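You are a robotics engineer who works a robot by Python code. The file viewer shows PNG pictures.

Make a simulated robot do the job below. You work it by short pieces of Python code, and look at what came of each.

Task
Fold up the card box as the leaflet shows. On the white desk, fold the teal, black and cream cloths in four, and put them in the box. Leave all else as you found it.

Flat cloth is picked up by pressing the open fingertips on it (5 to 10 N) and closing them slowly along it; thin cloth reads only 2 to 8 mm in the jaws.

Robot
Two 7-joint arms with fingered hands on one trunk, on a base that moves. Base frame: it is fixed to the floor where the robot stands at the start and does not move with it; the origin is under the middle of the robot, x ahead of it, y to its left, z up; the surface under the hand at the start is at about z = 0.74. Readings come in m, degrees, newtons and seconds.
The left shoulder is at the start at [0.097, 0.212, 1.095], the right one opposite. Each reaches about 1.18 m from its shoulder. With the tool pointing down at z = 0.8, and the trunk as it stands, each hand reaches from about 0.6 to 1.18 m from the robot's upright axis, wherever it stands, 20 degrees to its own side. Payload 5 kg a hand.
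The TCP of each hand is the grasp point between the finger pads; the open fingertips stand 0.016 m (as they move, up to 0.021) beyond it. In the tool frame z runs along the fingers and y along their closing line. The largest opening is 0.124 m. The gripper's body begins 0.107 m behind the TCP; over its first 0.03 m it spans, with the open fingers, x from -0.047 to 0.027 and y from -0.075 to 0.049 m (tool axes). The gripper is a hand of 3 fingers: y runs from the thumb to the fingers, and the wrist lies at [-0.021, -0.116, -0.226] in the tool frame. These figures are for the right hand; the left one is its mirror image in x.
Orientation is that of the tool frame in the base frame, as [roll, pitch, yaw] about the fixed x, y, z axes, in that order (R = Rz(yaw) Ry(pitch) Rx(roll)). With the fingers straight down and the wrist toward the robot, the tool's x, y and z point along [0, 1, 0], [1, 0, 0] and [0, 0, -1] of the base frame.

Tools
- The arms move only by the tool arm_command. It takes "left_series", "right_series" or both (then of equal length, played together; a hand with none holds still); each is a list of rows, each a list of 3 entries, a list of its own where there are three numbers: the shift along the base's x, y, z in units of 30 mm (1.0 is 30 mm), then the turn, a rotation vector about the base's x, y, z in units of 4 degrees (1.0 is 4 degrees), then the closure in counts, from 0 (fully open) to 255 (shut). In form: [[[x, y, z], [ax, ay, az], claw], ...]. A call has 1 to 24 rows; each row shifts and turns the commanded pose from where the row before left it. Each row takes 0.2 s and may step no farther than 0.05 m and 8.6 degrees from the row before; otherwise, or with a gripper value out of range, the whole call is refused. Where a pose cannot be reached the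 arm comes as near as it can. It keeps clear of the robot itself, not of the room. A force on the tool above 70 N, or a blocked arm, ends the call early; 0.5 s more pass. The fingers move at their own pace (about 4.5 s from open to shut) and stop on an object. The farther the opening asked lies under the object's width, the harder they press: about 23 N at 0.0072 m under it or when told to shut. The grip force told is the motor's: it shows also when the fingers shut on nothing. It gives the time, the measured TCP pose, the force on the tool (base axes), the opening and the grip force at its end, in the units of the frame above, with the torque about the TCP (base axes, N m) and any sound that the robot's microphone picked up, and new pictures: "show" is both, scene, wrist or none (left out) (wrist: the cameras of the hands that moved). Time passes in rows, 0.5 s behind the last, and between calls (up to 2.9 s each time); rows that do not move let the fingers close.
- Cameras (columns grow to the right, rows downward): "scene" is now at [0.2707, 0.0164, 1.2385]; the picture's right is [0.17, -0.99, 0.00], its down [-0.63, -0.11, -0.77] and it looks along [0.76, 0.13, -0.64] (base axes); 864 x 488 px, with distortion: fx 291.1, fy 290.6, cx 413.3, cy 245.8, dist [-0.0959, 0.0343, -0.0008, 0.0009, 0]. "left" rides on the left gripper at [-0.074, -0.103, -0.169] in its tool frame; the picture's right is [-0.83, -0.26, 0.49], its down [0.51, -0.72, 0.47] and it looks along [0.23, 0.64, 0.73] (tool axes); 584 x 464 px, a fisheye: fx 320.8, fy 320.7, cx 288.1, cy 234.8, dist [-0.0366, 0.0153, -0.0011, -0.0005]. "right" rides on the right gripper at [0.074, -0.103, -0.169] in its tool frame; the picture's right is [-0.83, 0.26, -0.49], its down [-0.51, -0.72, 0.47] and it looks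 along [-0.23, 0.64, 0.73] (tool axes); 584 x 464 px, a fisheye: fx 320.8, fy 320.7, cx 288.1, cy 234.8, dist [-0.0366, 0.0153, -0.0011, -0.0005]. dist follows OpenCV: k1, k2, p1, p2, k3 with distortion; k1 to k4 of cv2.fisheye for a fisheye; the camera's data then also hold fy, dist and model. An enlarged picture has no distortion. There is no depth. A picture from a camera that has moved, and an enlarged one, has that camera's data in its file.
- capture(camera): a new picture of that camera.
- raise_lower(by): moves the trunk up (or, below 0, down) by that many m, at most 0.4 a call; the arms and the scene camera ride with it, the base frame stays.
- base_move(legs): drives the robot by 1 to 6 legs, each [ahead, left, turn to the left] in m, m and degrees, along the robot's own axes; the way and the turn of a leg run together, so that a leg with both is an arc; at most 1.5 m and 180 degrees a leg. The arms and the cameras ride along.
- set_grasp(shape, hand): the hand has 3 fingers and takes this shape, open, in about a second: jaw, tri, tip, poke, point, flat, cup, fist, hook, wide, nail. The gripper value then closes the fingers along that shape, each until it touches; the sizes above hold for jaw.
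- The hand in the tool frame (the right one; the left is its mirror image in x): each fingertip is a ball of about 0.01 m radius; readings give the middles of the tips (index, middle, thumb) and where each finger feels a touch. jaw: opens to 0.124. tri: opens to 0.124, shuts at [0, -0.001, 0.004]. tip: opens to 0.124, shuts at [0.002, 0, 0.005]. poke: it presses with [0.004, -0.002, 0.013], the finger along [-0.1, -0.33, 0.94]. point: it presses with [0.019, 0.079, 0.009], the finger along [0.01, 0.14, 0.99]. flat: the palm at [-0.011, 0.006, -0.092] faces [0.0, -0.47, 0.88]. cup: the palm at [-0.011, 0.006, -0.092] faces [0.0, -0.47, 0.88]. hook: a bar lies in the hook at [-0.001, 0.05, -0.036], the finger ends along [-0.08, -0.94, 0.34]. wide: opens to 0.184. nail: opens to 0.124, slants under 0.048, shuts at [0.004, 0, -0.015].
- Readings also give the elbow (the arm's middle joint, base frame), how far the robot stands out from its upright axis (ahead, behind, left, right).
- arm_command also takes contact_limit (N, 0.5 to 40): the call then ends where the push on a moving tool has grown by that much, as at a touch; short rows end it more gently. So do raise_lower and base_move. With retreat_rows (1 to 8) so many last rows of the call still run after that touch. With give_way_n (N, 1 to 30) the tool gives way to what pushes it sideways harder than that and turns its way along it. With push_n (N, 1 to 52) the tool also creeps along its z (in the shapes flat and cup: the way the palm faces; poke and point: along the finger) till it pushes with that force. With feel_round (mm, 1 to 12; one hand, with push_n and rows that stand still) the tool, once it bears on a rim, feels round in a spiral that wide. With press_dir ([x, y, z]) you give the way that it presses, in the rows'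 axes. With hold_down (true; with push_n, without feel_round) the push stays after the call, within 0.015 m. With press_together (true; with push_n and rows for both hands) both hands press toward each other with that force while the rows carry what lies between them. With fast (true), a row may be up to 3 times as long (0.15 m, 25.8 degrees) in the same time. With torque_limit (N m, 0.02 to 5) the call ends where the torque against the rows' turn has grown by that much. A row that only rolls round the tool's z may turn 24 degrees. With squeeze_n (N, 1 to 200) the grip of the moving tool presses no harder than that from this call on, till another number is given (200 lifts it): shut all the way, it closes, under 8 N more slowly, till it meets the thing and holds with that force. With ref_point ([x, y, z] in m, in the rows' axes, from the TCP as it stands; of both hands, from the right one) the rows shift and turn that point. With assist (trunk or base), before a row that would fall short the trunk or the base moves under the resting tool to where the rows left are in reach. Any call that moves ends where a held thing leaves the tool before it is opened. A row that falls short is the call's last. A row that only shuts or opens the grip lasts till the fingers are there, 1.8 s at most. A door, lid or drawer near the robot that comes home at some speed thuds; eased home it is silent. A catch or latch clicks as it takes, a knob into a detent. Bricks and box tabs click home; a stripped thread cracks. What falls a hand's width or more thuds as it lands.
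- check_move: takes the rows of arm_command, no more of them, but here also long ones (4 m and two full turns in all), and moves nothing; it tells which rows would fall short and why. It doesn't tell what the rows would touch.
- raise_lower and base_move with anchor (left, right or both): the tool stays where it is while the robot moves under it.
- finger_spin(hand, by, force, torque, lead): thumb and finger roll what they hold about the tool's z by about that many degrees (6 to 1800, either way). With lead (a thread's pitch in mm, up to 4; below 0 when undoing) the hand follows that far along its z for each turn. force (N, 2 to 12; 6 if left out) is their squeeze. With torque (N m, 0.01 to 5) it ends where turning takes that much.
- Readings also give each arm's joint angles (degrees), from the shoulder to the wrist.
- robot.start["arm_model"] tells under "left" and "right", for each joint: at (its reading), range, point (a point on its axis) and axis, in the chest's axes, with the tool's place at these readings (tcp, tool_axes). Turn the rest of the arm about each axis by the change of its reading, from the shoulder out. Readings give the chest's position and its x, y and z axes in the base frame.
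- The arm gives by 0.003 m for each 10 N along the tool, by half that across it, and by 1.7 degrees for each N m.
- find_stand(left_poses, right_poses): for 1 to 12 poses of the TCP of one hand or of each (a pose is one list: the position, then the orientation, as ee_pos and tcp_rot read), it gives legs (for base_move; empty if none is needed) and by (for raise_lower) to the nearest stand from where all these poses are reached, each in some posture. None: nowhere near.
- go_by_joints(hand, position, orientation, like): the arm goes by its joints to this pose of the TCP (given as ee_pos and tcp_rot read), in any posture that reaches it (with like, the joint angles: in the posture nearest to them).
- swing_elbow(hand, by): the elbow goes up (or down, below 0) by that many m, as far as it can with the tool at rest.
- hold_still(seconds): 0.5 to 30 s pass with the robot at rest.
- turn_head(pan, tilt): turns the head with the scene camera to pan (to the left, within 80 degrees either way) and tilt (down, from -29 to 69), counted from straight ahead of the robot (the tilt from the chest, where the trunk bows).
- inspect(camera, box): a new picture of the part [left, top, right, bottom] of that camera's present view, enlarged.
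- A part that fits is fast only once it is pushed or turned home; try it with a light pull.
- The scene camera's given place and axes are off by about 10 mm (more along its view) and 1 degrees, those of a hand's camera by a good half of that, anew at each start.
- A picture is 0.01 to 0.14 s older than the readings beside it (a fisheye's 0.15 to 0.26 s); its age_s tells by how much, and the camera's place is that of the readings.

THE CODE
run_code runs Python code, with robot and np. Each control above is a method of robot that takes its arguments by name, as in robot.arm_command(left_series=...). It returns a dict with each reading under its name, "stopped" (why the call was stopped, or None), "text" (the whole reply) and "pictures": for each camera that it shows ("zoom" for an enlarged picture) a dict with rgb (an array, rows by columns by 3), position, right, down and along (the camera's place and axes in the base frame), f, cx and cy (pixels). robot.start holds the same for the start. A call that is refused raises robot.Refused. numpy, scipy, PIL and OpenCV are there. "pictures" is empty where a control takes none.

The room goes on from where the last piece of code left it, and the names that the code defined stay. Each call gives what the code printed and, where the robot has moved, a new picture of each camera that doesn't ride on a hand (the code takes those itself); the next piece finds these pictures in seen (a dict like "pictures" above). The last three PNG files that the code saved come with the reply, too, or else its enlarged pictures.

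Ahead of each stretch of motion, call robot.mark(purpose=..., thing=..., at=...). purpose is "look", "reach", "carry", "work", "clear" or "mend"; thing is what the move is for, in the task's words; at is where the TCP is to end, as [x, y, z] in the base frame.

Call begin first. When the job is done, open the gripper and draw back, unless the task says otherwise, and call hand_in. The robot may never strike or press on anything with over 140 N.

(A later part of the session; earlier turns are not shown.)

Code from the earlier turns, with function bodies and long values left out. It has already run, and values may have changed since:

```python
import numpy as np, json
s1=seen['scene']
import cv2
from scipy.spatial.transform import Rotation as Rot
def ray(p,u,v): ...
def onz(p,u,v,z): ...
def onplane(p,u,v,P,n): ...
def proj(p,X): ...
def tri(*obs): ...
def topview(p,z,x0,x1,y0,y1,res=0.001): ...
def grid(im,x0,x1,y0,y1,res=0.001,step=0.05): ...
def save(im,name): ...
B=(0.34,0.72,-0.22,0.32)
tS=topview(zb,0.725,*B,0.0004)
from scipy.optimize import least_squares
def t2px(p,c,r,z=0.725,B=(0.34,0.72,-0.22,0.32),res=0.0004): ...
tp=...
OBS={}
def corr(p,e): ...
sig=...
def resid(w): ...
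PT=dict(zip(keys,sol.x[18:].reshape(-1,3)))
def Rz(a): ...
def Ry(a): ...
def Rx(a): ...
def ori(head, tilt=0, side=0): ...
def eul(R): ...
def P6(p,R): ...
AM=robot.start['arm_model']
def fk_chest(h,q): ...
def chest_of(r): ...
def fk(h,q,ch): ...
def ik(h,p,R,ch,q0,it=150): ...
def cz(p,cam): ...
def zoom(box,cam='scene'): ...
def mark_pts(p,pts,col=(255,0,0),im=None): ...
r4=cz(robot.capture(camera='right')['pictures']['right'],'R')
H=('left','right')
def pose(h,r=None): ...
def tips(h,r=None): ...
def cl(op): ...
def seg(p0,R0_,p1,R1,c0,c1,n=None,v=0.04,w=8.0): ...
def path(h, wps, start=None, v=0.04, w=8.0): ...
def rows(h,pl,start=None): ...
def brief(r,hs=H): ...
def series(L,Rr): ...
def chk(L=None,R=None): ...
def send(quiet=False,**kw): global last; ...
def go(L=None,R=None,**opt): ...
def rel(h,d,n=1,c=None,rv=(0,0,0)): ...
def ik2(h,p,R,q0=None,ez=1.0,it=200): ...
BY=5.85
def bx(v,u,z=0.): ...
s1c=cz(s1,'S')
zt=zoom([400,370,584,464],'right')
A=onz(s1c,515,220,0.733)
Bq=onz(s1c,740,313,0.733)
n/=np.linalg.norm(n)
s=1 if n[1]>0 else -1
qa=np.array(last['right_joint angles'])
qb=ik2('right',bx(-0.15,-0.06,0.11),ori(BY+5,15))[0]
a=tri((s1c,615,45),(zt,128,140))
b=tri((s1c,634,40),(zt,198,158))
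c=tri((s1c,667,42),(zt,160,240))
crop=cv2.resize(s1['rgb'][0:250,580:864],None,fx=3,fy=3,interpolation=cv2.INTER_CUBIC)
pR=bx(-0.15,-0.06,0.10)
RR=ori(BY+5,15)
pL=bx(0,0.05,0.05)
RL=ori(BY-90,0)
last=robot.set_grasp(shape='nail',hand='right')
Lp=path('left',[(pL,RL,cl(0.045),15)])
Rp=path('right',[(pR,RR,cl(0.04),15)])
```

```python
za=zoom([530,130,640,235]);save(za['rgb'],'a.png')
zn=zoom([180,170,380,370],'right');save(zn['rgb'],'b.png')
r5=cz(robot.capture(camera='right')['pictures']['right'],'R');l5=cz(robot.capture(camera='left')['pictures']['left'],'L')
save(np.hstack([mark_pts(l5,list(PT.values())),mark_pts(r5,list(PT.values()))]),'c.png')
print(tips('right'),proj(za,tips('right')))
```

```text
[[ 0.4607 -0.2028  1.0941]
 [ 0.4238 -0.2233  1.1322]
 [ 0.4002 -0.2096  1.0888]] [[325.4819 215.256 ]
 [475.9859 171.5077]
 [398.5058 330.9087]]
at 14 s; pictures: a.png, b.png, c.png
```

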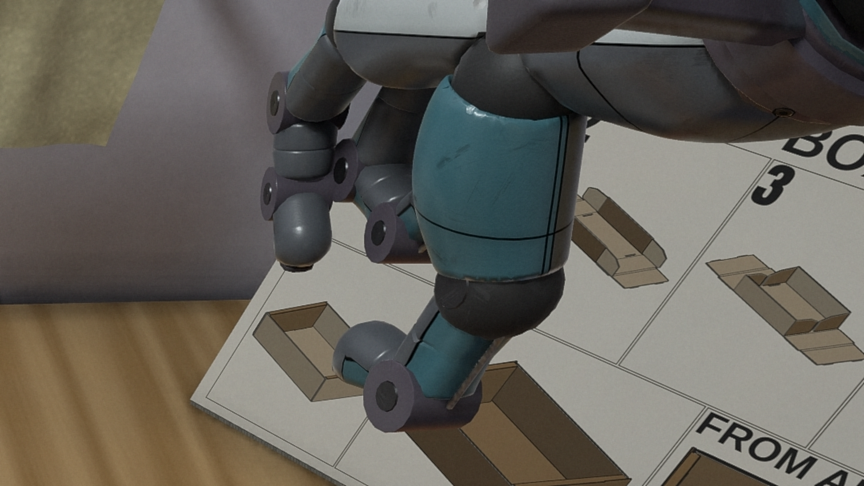

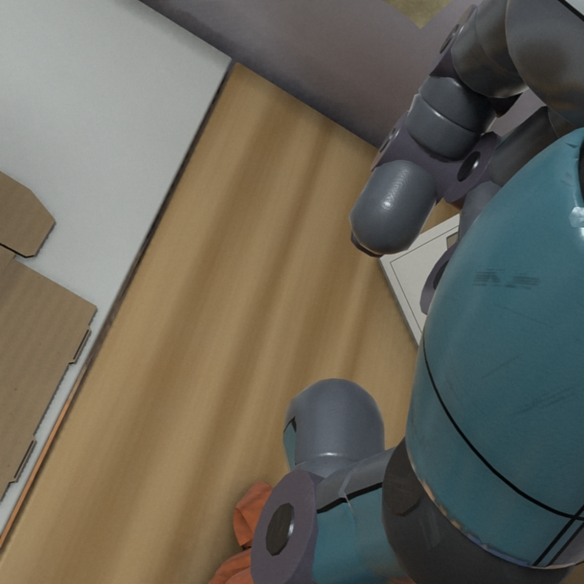

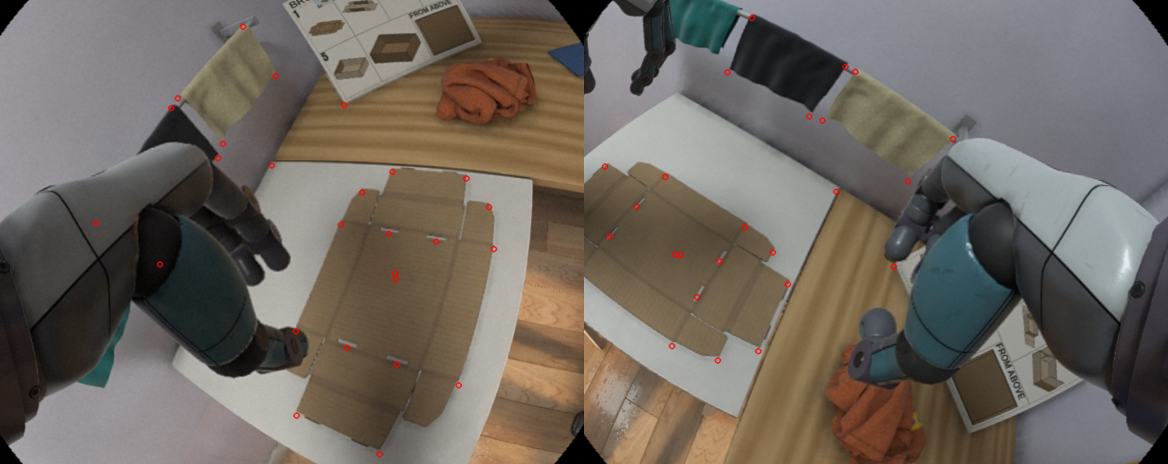

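```python
def rawzoom(box,cam='scene'): return robot.inspect(camera=cam,box=[int(b) for b in box])['pictures']['zoom']
z5s=rawzoom([305,230,510,335]);z5l=rawzoom([285,155,510,464],'left');z5r=rawzoom([0,150,215,375],'right')
zaraw=rawzoom([530,130,640,235]);znraw=rawzoom([180,170,380,370],'right');zal=rawzoom([300,140,400,220]);znl=rawzoom([190,200,350,400],'left')
def feat(im):
    im=cv2.GaussianBlur(im.astype(np.float32),(0,0),1.2)+5
    return np.log(im[...,0]/im[...,2])*2-0.3*np.log(im[...,1])
fS=feat(tS)
def automatch(p,cam,z=0.73,names=None):
    t=topview(cz(p,cam),z,*B,0.0004);f=feat(t);out={}
    for k,v in tp.items():
        if k in('d1','d2'): continue
        c,r=v[0];w=52 if k[0]=='s' else 36;s=45
        if min(c,r)-w-s<0 or c+w+s>=f.shape[1] or r+w+s>=f.shape[0]: s=min(c,r,f.shape[1]-c-1,f.shape[0]-r-1)-w
        T=fS[r-w:r+w+1,c-w:c+w+1];S=f[r-w-s:r+w+s+1,c-w-s:c+w+s+1]
        m=cv2.matchTemplate(S,T,cv2.TM_CCOEFF_NORMED);_,mx,_,(x,y)=cv2.minMaxLoc(m)
        if mx>(0.5 if k[0]=='s' else 0.85) and 0<x<2*s and 0<y<2*s:
            out[k]=t2px(cz(p,cam),c+x-s,r+y-s,z=z)+(round(mx,2),x-s,y-s)
    return out
for p,cam in ((z5s,'S'),(z5l,'L'),(z5r,'R')):
    m=automatch(p,cam);print(cam,{k:v[2:] for k,v in m.items()})
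save(mark_pts(cz(zal,'S'),tips('left')),'a.png');save(mark_pts(cz(znl,'L'),tips('left')),'b.png');save(mark_pts(cz(znraw,'R'),tips('right')),'c.png')
print(proj(cz(zal,'S'),tips('left')),proj(cz(znl,'L'),tips('left')),proj(cz(znraw,'R'),tips('right')),last['left_fingertips'])
```

```text
S {'fwl': (1.0, -4, -5), 'fwr': (1.0, -10, -5), 'nwl': (0.99, -2, -13), 'nwr': (0.99, -9, -13), 'lif': (1.0, 0, -8), 'lin': (0.98, 2, -10), 'rif': (1.0, -13, -7), 'rin': (0.99, -13, -11), 'fre': (1.0, -12, -6), 'nre': (1.0, -11, -13), 'sfr': (0.97, -9, -7), 'snr': (0.98, -9, -10), 'sfl': (0.97, -3, -8), 'snl': (0.96, -3, -10)}
L {'fwl': (0.98, 39, -18), 'fwr': (0.99, 9, -12), 'nwl': (1.0, 12, -19), 'nwr': (1.0, 7, -18), 'lif': (1.0, 15, -15), 'lin': (0.99, 15, -17), 'rif': (0.98, 4, -11), 'rin': (0.98, 4, -16), 'fre': (0.99, 7, -12), 'nre': (1.0, 7, -17), 'sfr': (0.93, 8, -12), 'snr': (0.96, 8, -15), 'sfl': (0.94, 12, -16), 'snl': (0.94, 12, -15)}
R {'fwl': (1.0, -5, -33), 'fwr': (1.0, -4, -33), 'nwl': (1.0, 1, -30), 'nwr': (1.0, -1, -30), 'lif': (1.0, -4, -32), 'rif': (0.96, -1, -31), 'rin': (0.98, -3, -30), 'fre': (1.0, -3, -31), 'nre': (1.0, -3, -29), 'sfr': (0.97, -3, -30), 'snr': (0.98, -2, -29), 'sfl': (0.93, -3, -31), 'snl': (0.93, -1, -29)}
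[[552.2701 316.8407]
 [507.1202 287.7753]
 [371.1955 387.7219]] [[343.0441 161.49  ]
 [273.4815 200.209 ]
 [383.6105 401.1625]] [[396.9936 209.6645]
 [555.4384 283.5532]
 [347.4697 430.4854]] [[-0.0078, 0.0318, 0.0055], [0.0155, 0.0318, 0.0048], [0.0, -0.0348, 0.0026]]
at 14 s; pictures: a.png, b.png, c.png
```

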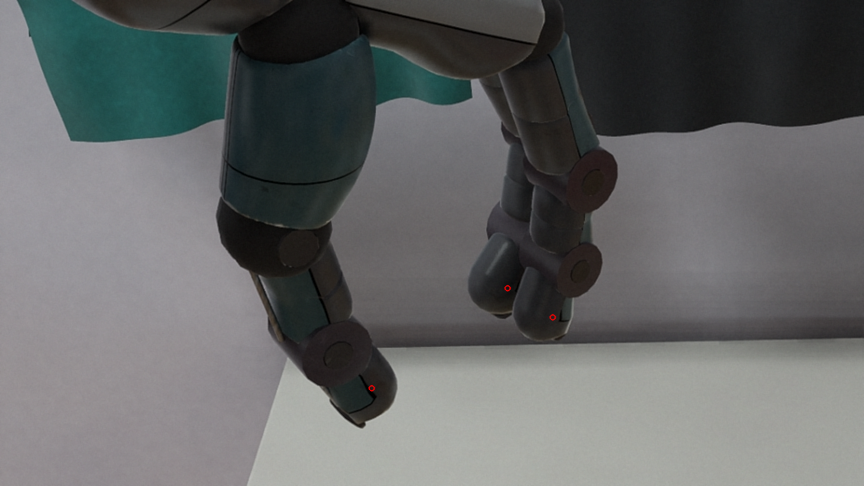

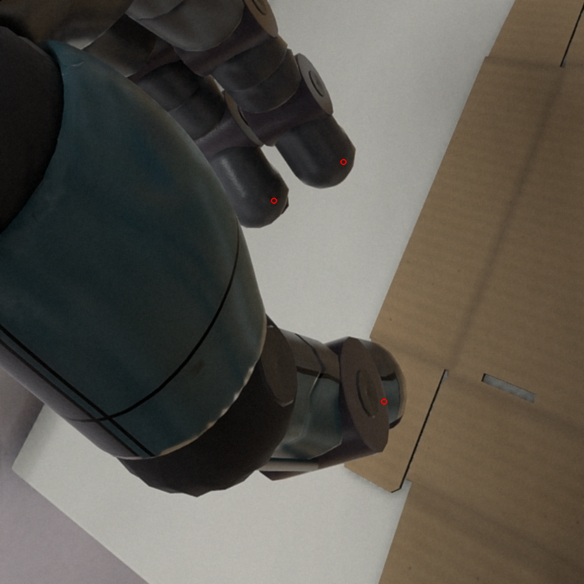

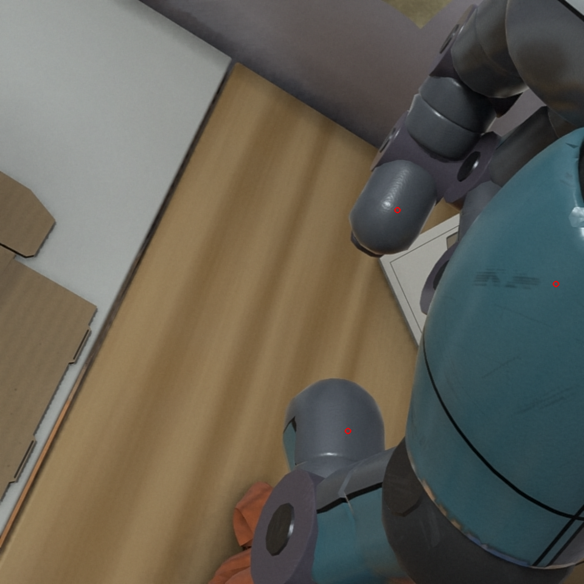

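```python
for k in OBS:
    OBS[k]=[o if len(o)==5 else o+('old',) for o in OBS[k]]
for p,cam in ((z5s,'S'),(z5l,'L'),(z5r,'R')):
    for k,v in automatch(p,cam).items():
        if cam=='L' and k=='fwl': continue
        OBS[k].append((cam,p,v[0],v[1],'n1'))
tl,tr=tips('left'),tips('right')
KN=[('S',zal,541,312,tl[0],0.003),('S',zal,494,287,tl[1],0.003),('S',zal,368,392,tl[2],0.003),('S',zaraw,302,240,tr[0],0.003),('S',zaraw,362,352,tr[2],0.003),
('L',znl,325,157,tl[0],0.0006),('L',znl,256,195,tl[1],0.0006),('R',znraw,385,219,tr[0],0.0006),('R',znraw,334,428,tr[2],0.0006)]
def bundle(zprior=None):
    keys=list(OBS);X0=np.array([PT[k] for k in keys])
    pre={k:[(c,np.stack([p['right'],p['down'],p['along']],1),ray(p,u,v),g) for c,p,u,v,g in OBS[k]] for k in keys}
    kn=[(c,np.stack([p['right'],p['down'],p['along']],1),ray(p,u,v),X,s) for c,p,u,v,X,s in KN]
    grp=sorted({(c,g) for k in keys for c,_,_,g in pre[k]});ng=len(grp)
    def res(w):
        E={c:w[6*i:6*i+6] for i,c in enumerate('SLR')};dr=w[18:21];G=w[21:21+6*ng].reshape(-1,6);X=w[21+6*ng:].reshape(-1,3)
        RE={c:Rot.from_rotvec(E[c][3:]).as_matrix() for c in E};Rd=Rz(np.degrees(dr[2]))
        out=[E[c]/sig[c] for c in 'SLR']+[dr/[0.004,0.004,0.003]]
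        for (c,g),e in zip(grp,G): out.append(e/([0.002]*3+[0.003]*3 if c!='S' else [0.0005]*3+[0.001]*3))
        for k,x in zip(keys,X):
            for c,Rm,(o,r),g in pre[k]:
                e=G[grp.index((c,g))]
                o2=o+Rm@E[c][:3]+e[:3];r2=Rm@RE[c]@Rm.T@r;r2=r2+np.cross(e[3:],r2)
                if g=='old': o2=Rd@o2+[dr[0],dr[1],0];r2=Rd@r2
                d=x-o2;out.append((d/np.linalg.norm(d)-r2/np.linalg.norm(r2))/(0.001 if k in tp else 0.003))
            if k in tp: out.append([(x[2]-X[keys.index('sfr')][2])/0.0005])
        if zprior: out.append([(X[keys.index('sfr')][2]-zprior)/0.001])
        for c,Rm,(o,r),x,s in kn:
            o2=o+Rm@E[c][:3];r2=Rm@RE[c]@Rm.T@r;d=x-o2;out.append((d-r2*(d@r2))/s)
        return np.concatenate(out)
    s=least_squares(res,np.concatenate([np.zeros(21+6*ng),X0.ravel()]),x_scale=0.01)
    print('cost',s.cost,'drift',s.x[18:21],dict(zip(grp,s.x[21:21+6*ng].reshape(-1,6))))
    return {c:s.x[6*i:6*i+6] for i,c in enumerate('SLR')},dict(zip(keys,s.x[21+6*ng:].reshape(-1,3)))
E,PT=bundle();print(E)
for k in PT:print(k,PT[k])
```

```text
cost 40.68027256234985 drift [-0.0005  0.0013 -0.0004] {('L', 'n1'): array([ 0.0017, -0.0001,  0.0019, -0.    , -0.0027,  0.0023]), ('L', 'old'): array([-0.0006,  0.0012,  0.0013, -0.0021, -0.0008, -0.0013]), ('R', 'n1'): array([-0.0019, -0.0003, -0.0019, -0.0006,  0.0046,  0.0004]), ('R', 'old'): array([-0.0003, -0.0003, -0.0016,  0.0006, -0.0008,  0.0003]), ('S', 'n1'): array([ 0.    ,  0.    ,  0.0001,  0.0003, -0.0002, -0.0001]), ('S', 'old'): array([ 0.    , -0.    , -0.0001, -0.    , -0.    , -0.    ])}
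{'S': array([ 0.0062, -0.0055, -0.0026,  0.0023, -0.0034, -0.0047]), 'L': array([ 0.0019,  0.0003, -0.0079,  0.0082,  0.0034, -0.0104]), 'R': array([ 0.0019,  0.0022, -0.005 , -0.0049, -0.0075, -0.0076])}
fwl [0.6483 0.1643 0.7395]
fwr [ 0.6692 -0.0364  0.7395]
nwl [0.3803 0.1362 0.7396]
nwr [ 0.4014 -0.0647  0.7396]
lif [0.5714 0.2806 0.7396]
lin [0.4306 0.2659 0.7395]
rif [ 0.6189 -0.1667  0.7397]
rin [ 0.4779 -0.1812  0.7397]
fre [ 0.6593 -0.1101  0.7396]
nre [ 0.4262 -0.1346  0.7397]
sfr [ 0.5752 -0.0423  0.7396]
snr [ 0.4943 -0.0509  0.7397]
sfl [0.555  0.1513 0.7396]
snl [0.4739 0.1427 0.7396]
d1 [0.5323 0.0262 0.7397]
d2 [0.5373 0.0185 0.7397]
blkTR [ 0.8343 -0.0272  1.0463]
blkBR [ 0.8211 -0.0182  0.9283]
blkBL [0.806  0.181  0.9213]
blkTL [0.8134 0.1794 1.046 ]
crTL [ 0.8352 -0.0469  1.048 ]
crBL [ 0.824  -0.0444  0.935 ]
crBR [ 0.851  -0.2473  0.9199]
crTR [ 0.8553 -0.2579  1.0475]
deskFR [ 0.9235 -0.1428  0.7356]
leaf [ 0.8117 -0.3466  0.7435]
at 14 s; pictures: none, as the robot has not moved
```

```python
BC=np.array([0.5246,0.0502,0.7396]);BY=6.0
pR=bx(-0.15,-0.06,0.09);RR=ori(BY+5,10);pL=bx(0,0.05,0.035);RL=ori(BY-90,0)
Lp=path('left',[(pL,RL,cl(0.06),8)]);Rp=path('right',[(pR,RR,cl(0.045),8)])
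chk(Lp,Rp)
r=go(Lp,Rp);print(last['right_fingertips'],last['left_fingertips'],last['stands out'],last['chest position'])
```

```text
8 rows: every row is in reach
left fingertips at the last pose, as now bent (base frame): [[0.514, 0.067, 0.77], [0.537, 0.07, 0.77], [0.515, 0.134, 0.772]]
right fingertips at the last pose, as now bent (base frame): [[0.406, -0.016, 0.85], [0.37, -0.041, 0.886], [0.347, -0.029, 0.842]]
t 16.6 stopped: None
left [0.5193, 0.1003, 0.7758] [180.0, 0.0, 6.3] F [-0.6, 0.2, 0.2] op 0.058 g 0.1 elb [0.192, 0.504, 0.9659] q [81.7, 41.3, -57.4, 95.7, 86.4, -68.3, -42.4]
right [0.381, -0.0249, 0.8311] [169.9, 0.2, 101.0] F [-0.3, 0.2, 0.1] op 0.0454 g 0.0 elb [0.2942, -0.4511, 1.2579] q [-46.7, 146.8, 51.0, 136.6, 23.1, -72.7, 114.2]
   left joints allow a turn about the tool's z of : [150.0, -130.0]
   right joints allow a turn about the tool's z of : [20.0, -60.0]
[[0.0036, 0.033, -0.0145], [-0.0128, -0.0036, -0.0579], [0.0035, -0.033, -0.0166]] [[-0.0082, 0.0389, 0.0047], [0.0152, 0.0386, 0.0049], [-0.0004, -0.04, 0.0028]] [0.79, 0.28, 0.6, 0.54] [-0.1339, -0.0002, 1.2]
at 17 s; pictures: scene
```

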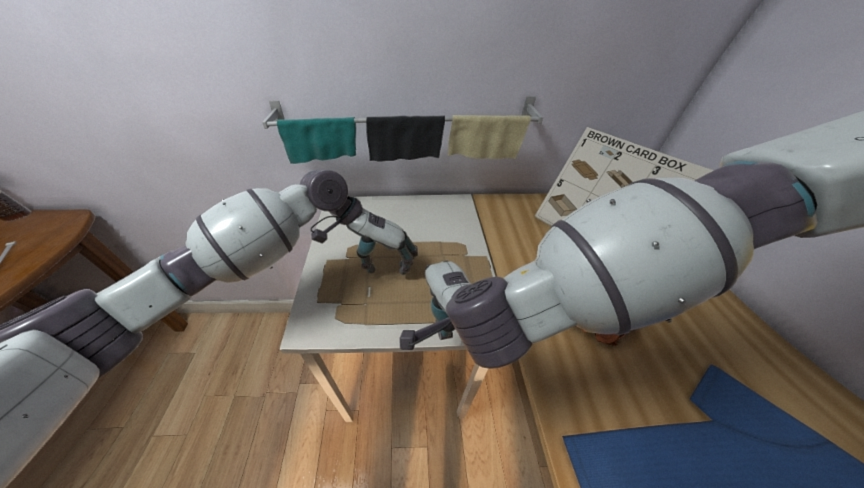

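```python
chs=chest_of(last);chs=(chs[0]+[0,0.07,0],chs[1])
qa=ik('right',*pose('right'),chs,last['right_joint angles'])[0];print(qa)
sv=last['chest position'];last['chest position']=list(chs[0])
qb=ik2('right',pR,RR,ez=0.95);print(qb);last['chest position']=sv
for t in np.linspace(0,1,11):
    P,_,pts,_=fk('right',qa+(qb[0]-qa)*t,chs);print(round(t,1),P,pts[3],pts[5])
```

```text
[-45.5068 135.412   47.8668 139.0618  18.9187 -67.5337 108.1329]
(array([ 71.8564,  50.9138, -62.9303, 138.8707,  18.1278, -81.8959,  64.761 ]), np.float64(0.0), 5, array([ 0.11  , -0.4933,  0.9549]), array([ 0.2354, -0.0754,  1.0316]))
0.0 [ 0.381  -0.0249  0.8311] [ 0.2372 -0.4593  1.2524] [ 0.2342 -0.0745  1.0329]
0.1 [ 0.4131 -0.152   0.8579] [ 0.1698 -0.5117  1.2954] [ 0.2484 -0.1502  1.0517]
0.2 [ 0.4151 -0.2613  0.8821] [ 0.0945 -0.5552  1.3107] [ 0.2463 -0.2176  1.0674]
0.3 [ 0.3963 -0.3424  0.8915] [ 0.0217 -0.5884  1.2973] [ 0.2333 -0.2703  1.073 ]
0.4 [ 0.3705 -0.3883  0.8819] [-0.0384 -0.6102  1.2581] [ 0.2171 -0.3033  1.0662]
0.5 [ 0.3503 -0.3959  0.8573] [-0.0772 -0.6199  1.1996] [ 0.2054 -0.3135  1.0495]
0.6 [ 0.3434 -0.3665  0.8277] [-0.0893 -0.6172  1.131 ] [ 0.2029 -0.3002  1.0291]
0.7 [ 0.3503 -0.3054  0.8046] [-0.0729 -0.6024  1.0627] [ 0.2098 -0.265   1.0129]
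0.8 [ 0.3649 -0.2209  0.7965] [-0.03   -0.5761  1.0051] [ 0.2222 -0.2118  1.0069]
0.9 [ 0.3782 -0.1238  0.8061] [ 0.0337 -0.5393  0.9672] [ 0.2331 -0.1464  1.0139]
1.0 [ 0.3817 -0.0252  0.8296] [ 0.11   -0.4933  0.9549] [ 0.2354 -0.0754  1.0316]
at 17 s; pictures: none, as the robot has not moved
```

```python
from scipy.optimize import minimize
qf=qb[0];rg=np.array(AM['right']['range'])
def costm(x):
    qm=np.array([x[0],90,*x[1:]]);c=0
    for a,b in((qa,qm),(qm,qf)):
        for t in np.linspace(0,1,7)[1:]:
            P,R,pts,_=fk('right',a+(b-a)*t,chs)
            c+=np.sum((P-[0.38,-0.03,0.87])**2)+0.03*np.sum(Rot.from_matrix(R@RR.T).as_rotvec()**2)+30*max(0,0.83-P[2])**2
    c+=1e-3*np.sum(np.maximum(0,np.abs(qm-rg.mean(1))-(rg[:,1]-rg[:,0])/2+12)**2)
    return c
qm0=(qa+qf)/2
s=minimize(costm,np.delete(qm0,1),method='BFGS');qm=np.array([s.x[0],90,*s.x[1:]]);print(qm)
for a,b in((qa,qm),(qm,qf)):
    for t in np.linspace(0,1,6):
        P,R,pts,_=fk('right',a+(b-a)*t,chs);print(round(t,1),P,np.round(eul(R)),pts[3],pts[5])
```

```text
[ -2.4153  90.       5.413  134.6411  12.0892   8.4811  81.2495]
0.0 [ 0.381  -0.0249  0.8311] [170.   0. 101.] [ 0.2372 -0.4593  1.2524] [ 0.2342 -0.0745  1.0329]
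0.2 [ 0.3901 -0.0797  0.8411] [171.  -2. 105.] [ 0.1719 -0.5143  1.2794] [ 0.252  -0.1478  1.0437]
0.4 [ 0.3848 -0.1191  0.8554] [169.  -7. 110.] [ 0.0999 -0.5591  1.2849] [ 0.2545 -0.2159  1.0512]
0.6 [ 0.3687 -0.1388  0.873 ] [165. -14. 116.] [ 0.0283 -0.5924  1.2677] [ 0.2452 -0.2731  1.0503]
0.8 [ 0.3453 -0.1385  0.8952] [157. -20. 125.] [-0.0358 -0.6131  1.2292] [ 0.2299 -0.3144  1.0382]
1.0 [ 0.3168 -0.1215  0.9239] [143. -25. 139.] [-0.0859 -0.6203  1.173 ] [ 0.2152 -0.336   1.0155]
0.0 [ 0.3168 -0.1215  0.9239] [143. -25. 139.] [-0.0859 -0.6203  1.173 ] [ 0.2152 -0.336   1.0155]
0.2 [ 0.3588 -0.1488  0.8921] [147. -23. 122.] [-0.1058 -0.6152  1.1118] [ 0.2071 -0.322   1.0004]
0.4 [ 0.3842 -0.1464  0.8601] [152. -21. 109.] [-0.0926 -0.599   1.0461] [ 0.2119 -0.2823  0.9887]
0.6 [ 0.3958 -0.1142  0.8353] [159. -18. 102.] [-0.0471 -0.5725  0.9901] [ 0.2244 -0.2225  0.9891]
0.8 [ 0.3941 -0.0666  0.8245] [165. -11.  99.] [ 0.0241 -0.5368  0.9567] [ 0.2353 -0.1503  1.0047]
1.0 [ 0.3817 -0.0252  0.8296] [170.   0. 101.] [ 0.11   -0.4933  0.9549] [ 0.2354 -0.0754  1.0316]
at 17 s; pictures: none, as the robot has not moved
```

```python
robot.mark(purpose='reach',thing='card box',at=list(pR))
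last=robot.base_move(legs=[[0,0.075,0]],anchor='both');brief(last);print(last['robot x, y, heading'],last['chest position'])
assert not last['stopped'] and last['robot x, y, heading'][1]>0.06
P,R,pts,_=fk('right',qm,chest_of(last));print(P,pts[3])
last=robot.go_by_joints(hand='right',position=list(P),orientation=eul(R),like=[float(x) for x in qm]);brief(last,['right']);print(last['stands out'])
assert not last['stopped']
qf=ik2('right',pR,RR,ez=0.97)[0]
last=robot.go_by_joints(hand='right',position=list(pR),orientation=eul(RR),like=[float(x) for x in qf]);brief(last,['right'])
```

```text
t 18.9 stopped: None
left [0.5197, 0.0991, 0.775] [-179.9, 0.0, 6.4] F [-0.2, 0.4, 0.1] op 0.058 g 0.0 elb [0.2209, 0.532, 0.9521] q [82.9, 34.7, -59.3, 95.2, 81.2, -68.0, -36.3]
right [0.3817, -0.0267, 0.8296] [169.9, 0.1, 101.1] F [-0.1, 0.0, 0.1] op 0.0454 g 0.0 elb [0.2381, -0.454, 1.263] q [-43.6, 135.7, 45.4, 139.2, 18.2, -66.5, 109.7]
[-0.1948, 0.0728, 0.2] [-0.1327, 0.0732, 1.1997]
[ 0.3179 -0.1174  0.9231] [-0.0837 -0.6169  1.1725]
t 22.2 stopped: None
right [0.319, -0.117, 0.9226] [143.1, -24.8, 138.6] F [-0.2, -0.2, -0.4] op 0.0454 g 0.0 elb [-0.08, -0.6159, 1.178] q [-12.5, 90.8, 14.9, 134.4, 17.4, 8.8, 76.0]
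[0.79, 0.28, 0.55, 0.77]
t 23.6 stopped: stopped (right hand): the arm was blocked (forearm on something outside); the commanded pose is now the measured one
right [0.3288, -0.1195, 0.9188] [144.5, -23.8, 135.3] F [0.0, -0.1, -0.3] op 0.0454 g 0.1 elb [-0.0841, -0.6159, 1.1721] q [-12.3, 89.9, 15.5, 134.7, 18.1, 5.5, 75.3]
   the right forearm leant on something, up to 69 N : 
   hardest press of base, trunk or arm so far : 67 N
   stops so far : 1
   stopped (right hand) : the arm was blocked (forearm on something outside); the commanded pose is now the measured one
at 24 s; hardest press of base, trunk or arm so far: 67 N; pictures: scene
```

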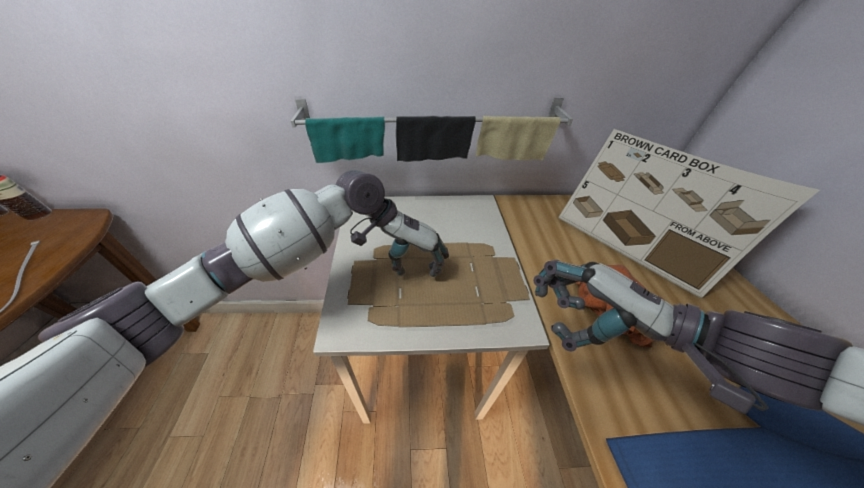

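```python
robot.mark(purpose='look',thing='right elbow',at=list(pose('right')[0]))
last=robot.turn_head(pan=-75,tilt=15);s6=cz(last['pictures']['scene'],'S');print(last['stands out'])
print(proj(s6,[last['right_elbow'],[0.455,-0.732,1.2],[0,-0.78,1.2],[-0.2,-0.8,1.2]]))
```

```text
[0.79, 0.28, 0.56, 0.77]
[[516.8437 281.017 ]
 [317.3576 238.6108]
 [480.1943 245.8026]
 [559.6074 249.4168]]
at 25 s; hardest press of base, trunk or arm so far: 67 N; pictures: scene
```

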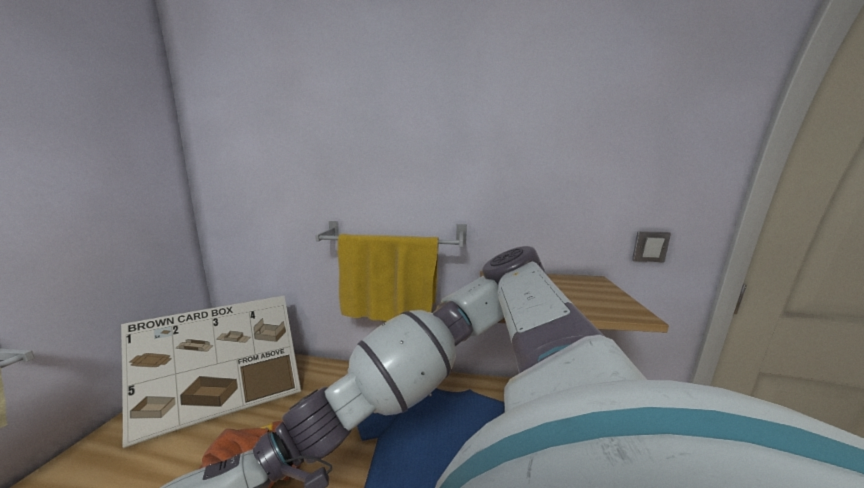

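```python
zs=zoom([430,210,700,370]);save(zs['rgb'],'a.png')
Wp=np.array([0.467,-0.856,1.2]);Wn=Rz(5.8)@np.array([0,1,0])
a=onplane(s6,604,277,Wp,Wn);print(a,onplane(s6,548,275,Wp,Wn),onplane(s6,461,238,Wp,Wn),onplane(s6,334,232,Wp,Wn))
print(onz(s6,668,324,a[2]),onz(s6,600,320,a[2]))
```

```text
[-0.3693 -0.9409  1.0895] [-0.2053 -0.9243  1.0868] [ 0.0626 -0.8971  1.1908] [ 0.4728 -0.8554  1.1935]
[-0.4034 -0.661   1.0895] [-0.2665 -0.6462  1.0895]
at 25 s; hardest press of base, trunk or arm so far: 67 N; pictures: a.png
```

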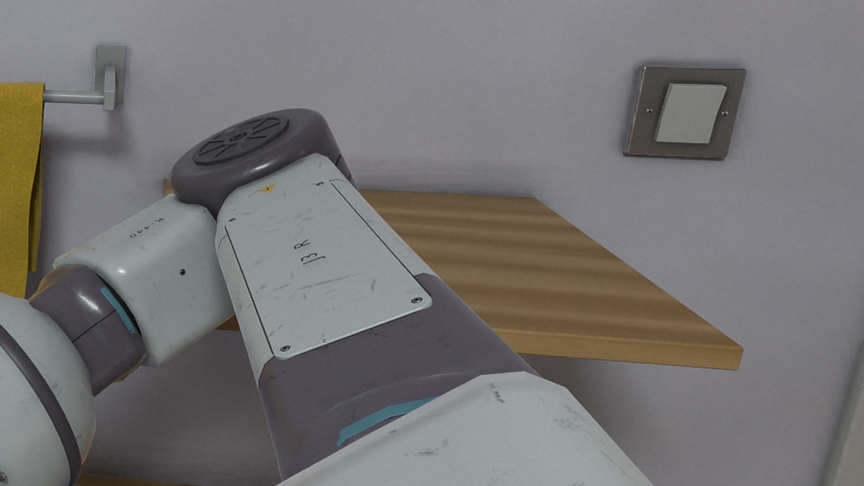

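```python
a=onplane(zs,164,181,Wp,Wn);print('left back corner',a)
sh_c=a+Rz(5.8)@np.array([0,0.283,0]);print('front-left corner',sh_c)
def shelf_d(P):
    d=Rz(-5.8)@(P-[sh_c[0],sh_c[1],1.09]);return np.linalg.norm([max(0,d[0]),max(0,d[1]),max(0,d[2],-0.025-d[2])])
q0=np.array(last['right_joint angles']);print('now',shelf_d(np.array(last['right_elbow'])))
ch2=chest_of(last);ch2=(ch2[0]+[-0.01,0,0.056],Ry(-3)@ch2[1])
q1=q0.copy();q1[0]=135;q1[2]=q0[2]-(135-q0[0]);q1[1]=88
sv=(last['chest position'],last['chest axes']);last['chest position']=list(ch2[0]);last['chest axes']=ch2[1].T.tolist()
q2=ik2('right',pR,RR,ez=1.1)[0];last['chest position'],last['chest axes']=sv;print(q1,q2)
for a,b in((q0,q1),(q1,q2)):
    for t in np.linspace(0,1,8):
        P,R,pts,_=fk('right',a+(b-a)*t,ch2);print(round(t,1),P,np.round(eul(R)),pts[3],round(shelf_d(pts[3]),3))
```

```text
left back corner [-0.0012 -0.9036  1.0865]
front-left corner [-0.0298 -0.622   1.0865]
now 0.08291026829638139
[ 135.    88.  -131.9  134.8   19.5    5.4   74. ] [ 86.3762  54.7408 -89.3464 134.5146  13.2397 -71.9193  79.9158]
0.0 [ 0.3318 -0.1192  0.9995] [142. -22. 136.] [-0.0921 -0.6112  1.2337] 0.145
0.1 [ 0.3318 -0.1187  0.9995] [142. -22. 136.] [-0.0929 -0.6112  1.2314] 0.142
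0.3 [ 0.3317 -0.1165  0.9996] [142. -22. 136.] [-0.0919 -0.611   1.2289] 0.14
0.4 [ 0.3317 -0.1131  0.9996] [142. -22. 137.] [-0.0893 -0.6108  1.2271] 0.138
0.6 [ 0.3315 -0.1093  0.9996] [142. -22. 137.] [-0.0854 -0.6105  1.2268] 0.138
0.7 [ 0.3313 -0.1063  0.9995] [142. -22. 138.] [-0.0812 -0.6102  1.2286] 0.14
0.9 [ 0.3312 -0.1051  0.9994] [142. -22. 138.] [-0.0777 -0.61    1.2327] 0.144
1.0 [ 0.3311 -0.1065  0.9991] [143. -21. 138.] [-0.0761 -0.6099  1.2386] 0.15
0.0 [ 0.3311 -0.1065  0.9991] [143. -21. 138.] [-0.0761 -0.6099  1.2386] 0.15
0.1 [ 0.3506 -0.1016  0.9636] [150. -18. 132.] [-0.0371 -0.6044  1.2432] 0.154
0.3 [ 0.3666 -0.0939  0.932 ] [156. -14. 126.] [ 0.0021 -0.5953  1.2381] 0.154
0.4 [ 0.3789 -0.083   0.9043] [161. -10. 121.] [ 0.0396 -0.5829  1.2237] 0.156
0.6 [ 0.387  -0.0694  0.8806] [164.  -7. 117.] [ 0.0734 -0.5673  1.2006] 0.161
0.7 [ 0.3904 -0.0542  0.8606] [166.  -4. 112.] [ 0.1017 -0.5486  1.1695] 0.17
0.9 [ 0.3888 -0.0388  0.8438] [168.  -2. 107.] [ 0.1231 -0.5272  1.132 ] 0.185
1.0 [ 0.3817 -0.0252  0.8296] [170.  -0. 101.] [ 0.1363 -0.5033  1.0894] 0.204
at 25 s; hardest press of base, trunk or arm so far: 67 N; pictures: none, as the robot has not moved
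```

```python
robot.mark(purpose='mend',thing='right elbow off the wall shelf',at=[0.33,-0.11,0.98])
last=robot.raise_lower(by=0.06,anchor='left');brief(last);print(last['chest position'],last['chest axes'])
assert not last['stopped']
q0=np.array(last['right_joint angles']);print(shelf_d(np.array(last['right_elbow'])))
q1=q0.copy();q1[0]=135;q1[2]=q0[2]-(135-q0[0]);q1[1]=88
for t in np.linspace(0,1,6):
    P,R,pts,_=fk('right',q0+(q1-q0)*t,chest_of(last));print(round(t,1),P,np.round(eul(R)),pts[3],round(shelf_d(pts[3]),3))
```

```text
t 27.1 stopped: None
left [0.5196, 0.0997, 0.7733] [-179.9, 0.0, 6.4] F [0.0, 0.1, 0.2] op 0.058 g 0.0 elb [0.2048, 0.52, 0.9959] q [76.4, 33.1, -61.7, 89.4, 81.0, -63.8, -41.4]
right [0.3286, -0.1238, 0.9783] [144.2, -24.2, 135.3] F [0.0, -0.1, -0.2] op 0.0454 g 0.0 elb [-0.0698, -0.614, 1.2581] q [-19.1, 94.3, 16.2, 133.3, 49.9, 7.9, 45.5]
   the right forearm leant on something, up to 30 N : 
   hardest press of base, trunk or arm so far : 67 N
   stops so far : 1
[-0.145, 0.0734, 1.2593] [[0.8968, 0.0001, -0.4424], [-0.0001, 1.0, 0.0002], [0.4424, -0.0001, 0.8968]]
0.16852835284069503
0.0 [ 0.3288 -0.1242  0.9784] [144. -24. 135.] [-0.0702 -0.6146  1.258 ] 0.168
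0.2 [ 0.3293 -0.1421  0.9788] [144. -24. 133.] [-0.0893 -0.6165  1.2573] 0.168
0.4 [ 0.3293 -0.1462  0.9789] [143. -25. 132.] [-0.0998 -0.6172  1.247 ] 0.157
0.6 [ 0.3294 -0.1389  0.9788] [142. -26. 133.] [-0.0988 -0.617   1.2357] 0.146
0.8 [ 0.3293 -0.1277  0.9788] [142. -26. 134.] [-0.0895 -0.6162  1.2314] 0.142
1.0 [ 0.3291 -0.1222  0.9787] [142. -26. 135.] [-0.0798 -0.6155  1.2381] 0.149
at 27 s; hardest press of base, trunk or arm so far: 67 N; pictures: scene
```

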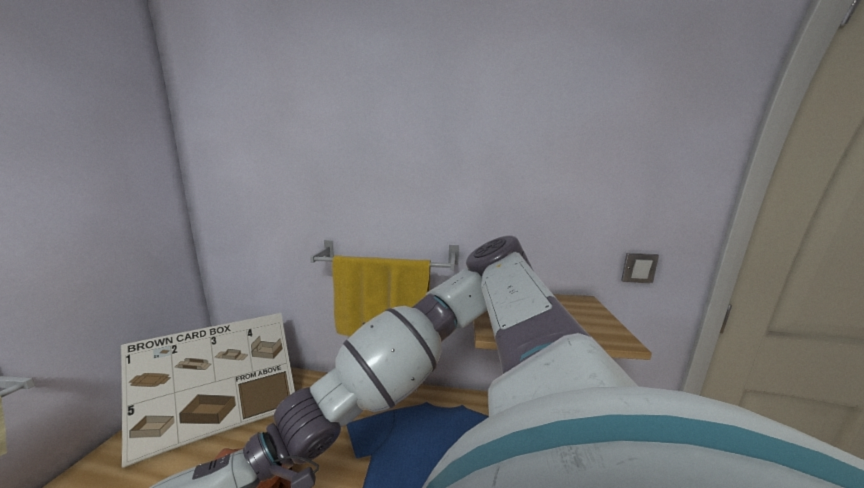

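```python
q1=q0.copy();q1[0]=135;q1[2]=q0[2]-(135-q0[0]);q1[1]=86
P,R,pts,_=fk('right',q1,chest_of(last))
print('min clearance',min(shelf_d(fk('right',q0+(q1-q0)*t,chest_of(last))[2][3]) for t in np.linspace(0,1,11)))
last=robot.go_by_joints(hand='right',position=list(P),orientation=eul(R),like=[float(x) for x in q1]);brief(last,['right'])
assert not last['stopped']
q1=np.array(last['right_joint angles']);q2=ik2('right',pR,RR,q0=qf,ez=1.12)[0];print(q2)
cs=[shelf_d(fk('right',q1+(q2-q1)*t,chest_of(last))[2][3]) for t in np.linspace(0,1,11)];print(np.round(cs,3))
assert min(cs)>0.135
robot.mark(purpose='reach',thing='card box',at=list(pR))
last=robot.go_by_joints(hand='right',position=list(pR),orientation=eul(RR),like=[float(x) for x in q2]);brief(last,['right'])
last=robot.turn_head(pan=0,tilt=50)
```

```text
min clearance 0.1374217272741677
t 36.6 stopped: None
right [0.3286, -0.1106, 0.9789] [143.1, -25.4, 136.1] F [0.1, 0.0, -0.3] op 0.0454 g 0.0 elb [-0.0692, -0.6139, 1.2369] q [126.0, 86.8, -128.0, 133.5, 44.8, 6.8, 50.5]
   hardest press of base, trunk or arm so far : 67 N
   stops so far : 1
[ 89.0599  53.9498 -94.109  133.9529  13.106  -71.6352  82.546 ]
[0.147 0.148 0.147 0.147 0.15  0.155 0.162 0.172 0.184 0.198 0.214]
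t 39.7 stopped: None
right [0.381, -0.0249, 0.8293] [170.0, -0.2, 100.9] F [-0.1, 0.1, 0.0] op 0.0454 g 0.1 elb [0.1448, -0.504, 1.1001] q [87.7, 53.9, -92.9, 133.9, 12.9, -71.7, 82.0]
   hardest press of base, trunk or arm so far : 67 N
   stops so far : 1
at 42 s; hardest press of base, trunk or arm so far: 67 N; pictures: scene
```

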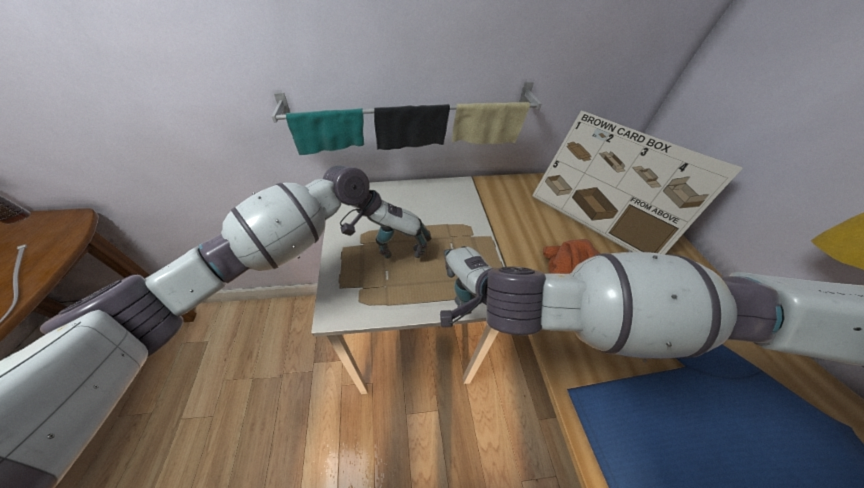

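```python
_brief=brief
def brief(r,hs=H):
    print('t',r['clock'],'stopped:',r['stopped'])
    for h in hs:
        print(h,r[h+'_ee_pos'],r[h+'_tcp_rot'],'F',r[h+'_force'],'op',r[h+'_opening'],'g',r[h+'_grasp_force'],'elb',r[h+'_elbow'],'q',r[h+'_joint angles'])
    if shelf_d(np.array(r['right_elbow']))<0.17: print('SHELF',shelf_d(np.array(r['right_elbow'])))
    known=set(robot.start.keys())
    for k in r:
        if k not in known and not any(s in k for s in('so far','allow a turn')): print('  ',k,':',r[k])
robot.mark(purpose='work',thing='card box',at=list(bx(0,0.05,0.015)))
r=send(left_series=rel('left',[0,0,-0.026],4),contact_limit=3)
r=send(left_series=rel('left',[0,0,0],4),push_n=14,hold_down=True)
print(tips('left'))
def blank_pts(z=0):
    return [bx(v,u,z) for v,u in [(0.1347,0.101),(0.1347,-0.101),(-0.1347,0.101),(-0.1347,-0.101),(0.0708,0.2248),(-0.0708,0.2248),(0.0708,-0.2248),(-0.0708,-0.2248),(0.0407,0.0973),(-0.0407,0.0973),(0.0407,-0.0973),(-0.0407,-0.0973)]]
def cap(c): return cz(robot.capture(camera=c)['pictures'][c],c[0].upper())
def zoomat(X,half,cam='scene'):
    p=cap(cam);u,v=proj(p,X)[0];hh,ww=p['rgb'].shape[:2];hx=half*(1.77 if cam=='scene' else 1)
    return zoom([max(0,u-hx),max(0,v-half),min(ww,u+hx),min(hh,v+half)],cam)
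a=cap('left');b=cap('right')
save(np.hstack([mark_pts(a,blank_pts()),mark_pts(b,blank_pts())]),'a.png')
z=zoomat(BC,60);save(mark_pts(z,blank_pts()+list(tips('left'))),'b.png')
```

```text
t 43.2 stopped: stopped in row 4 (left hand): the force on the tool changed by as much as was asked; the commanded pose now lies on the row's line, as far along as the tool got
left [0.5196, 0.0999, 0.7542] [-179.9, 0.0, 6.4] F [0.3, -0.5, 1.6] op 0.0588 g 0.1 elb [0.202, 0.5161, 0.9881] q [75.4, 32.6, -61.9, 88.0, 80.5, -62.8, -42.8]
   left_touch : [None, None, [-0.005, -0.045, 0.0158]]
   stopped in row 4 (left hand) : the force on the tool changed by as much as was asked; the commanded pose now lies on the row's line, as far along as the tool got
t 44.3 stopped: None
left [0.5197, 0.0996, 0.7537] [-179.9, 0.0, 6.4] F [-0.1, 0.0, 14.3] op 0.0596 g 0.0 elb [0.2019, 0.515, 0.9882] q [75.3, 32.4, -61.8, 87.7, 80.5, -62.8, -43.0]
   left_mean force : [-0.17, -0.02, 10.96]
   left_still pressing with : 14
   left_touch : [[-0.0127, 0.0424, 0.0147], None, [-0.0044, -0.0455, 0.0156]]
   right_mean force : [-0.04, 0.15, 0.09]
[[0.5159 0.06   0.7489]
 [0.5391 0.0629 0.7487]
 [0.5147 0.1401 0.7509]]
at 44 s; hardest press of base, trunk or arm so far: 67 N; pictures: scene, a.png, b.png
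```

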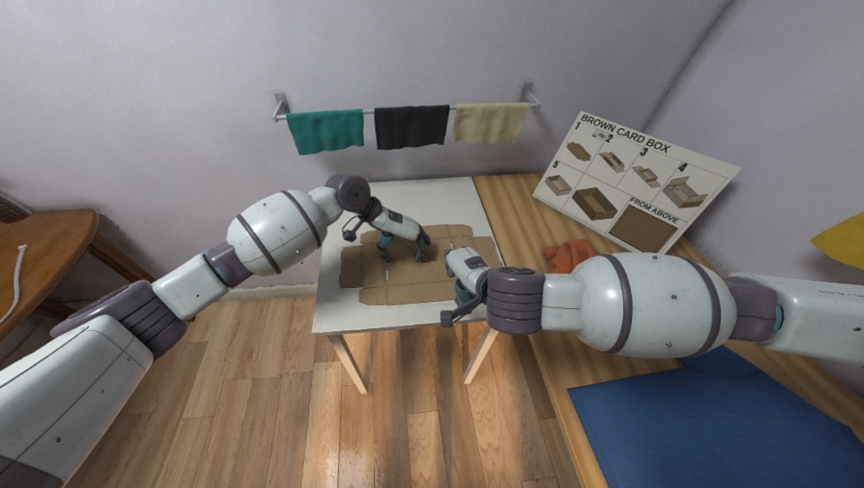

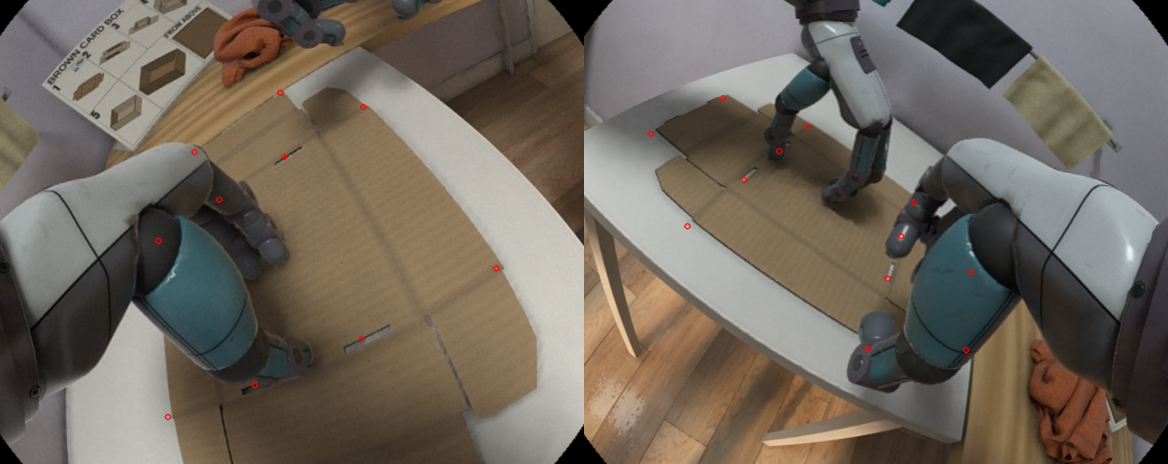

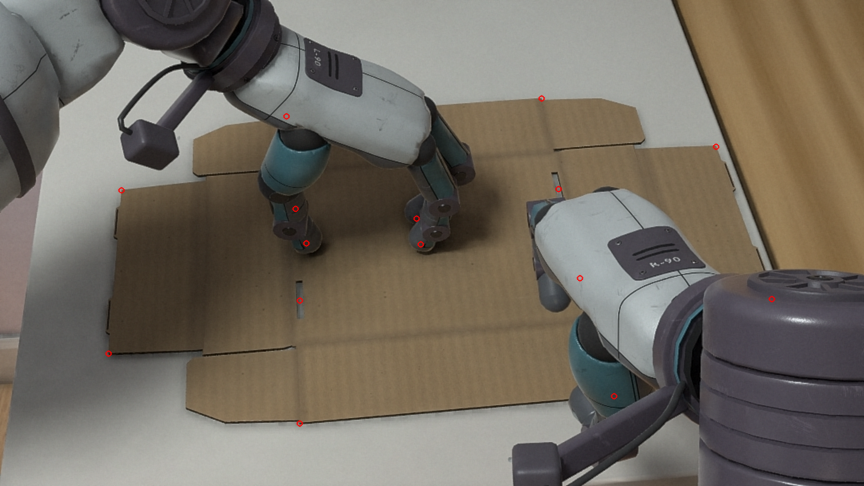

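```python
def tcp_for(h,i,X,R): return np.array(X)-R@np.array(last[h+'_fingertips'][i])
RR=ori(BY,10);X=bx(-0.1347-0.016,-0.055,0.024)
robot.mark(purpose='reach',thing='card box near long wall',at=list(tcp_for('right',2,X-[0,0,0.01],RR)))
r=go(R=path('right',[(tcp_for('right',2,X,RR),RR,None,3)]))
r=send(right_series=rel('right',[0,0,-0.02],5),contact_limit=2)
print(tips('right'))
z=zoomat(tips('right')[2],70,'right');save(mark_pts(z,[bx(-0.1347,u) for u in np.linspace(-0.1,0.1,21)]+list(tips('right'))),'a.png')
z2=zoomat(tips('right')[2],45,'left');save(mark_pts(z2,[bx(-0.1347,u) for u in np.linspace(-0.1,0.1,21)]+list(tips('right'))),'b.png')
```

```text
t 45.4 stopped: None
right [0.4167, -0.02, 0.7532] [170.1, -0.2, 95.9] F [-0.1, 0.2, 0.0] op 0.0454 g 0.2 elb [0.157, -0.4729, 1.0591] q [82.7, 48.7, -93.8, 123.5, 7.1, -70.1, 86.7]
   left_still pressing with : 14
   left_touch : [[-0.0138, 0.0419, 0.0158], [0.0093, 0.0363, 0.0159], [-0.0052, -0.0457, 0.0164]]
t 46.8 stopped: stopped in row 4 (right hand): the force on the tool changed by as much as was asked; the commanded pose now lies on the row's line, as far along as the tool got
right [0.4163, -0.02, 0.7429] [170.1, -0.1, 95.9] F [0.1, -0.1, 0.5] op 0.0454 g 0.0 elb [0.1549, -0.472, 1.0529] q [81.6, 48.4, -93.7, 122.6, 6.1, -69.5, 86.8]
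   left_still pressing with : 14
   left_touch : [[-0.0143, 0.0422, 0.0161], None, [-0.0051, -0.0455, 0.0156]]
   right_touch : [None, None, [0.0033, -0.0347, -0.006]]
   stopped in row 4 (right hand) : the force on the tool changed by as much as was asked; the commanded pose now lies on the row's line, as far along as the tool got
[[ 0.4458 -0.0134  0.7629]
 [ 0.4042 -0.0342  0.7993]
 [ 0.3808 -0.0202  0.7536]]
at 47 s; hardest press of base, trunk or arm so far: 67 N; pictures: scene, a.png, b.png
```

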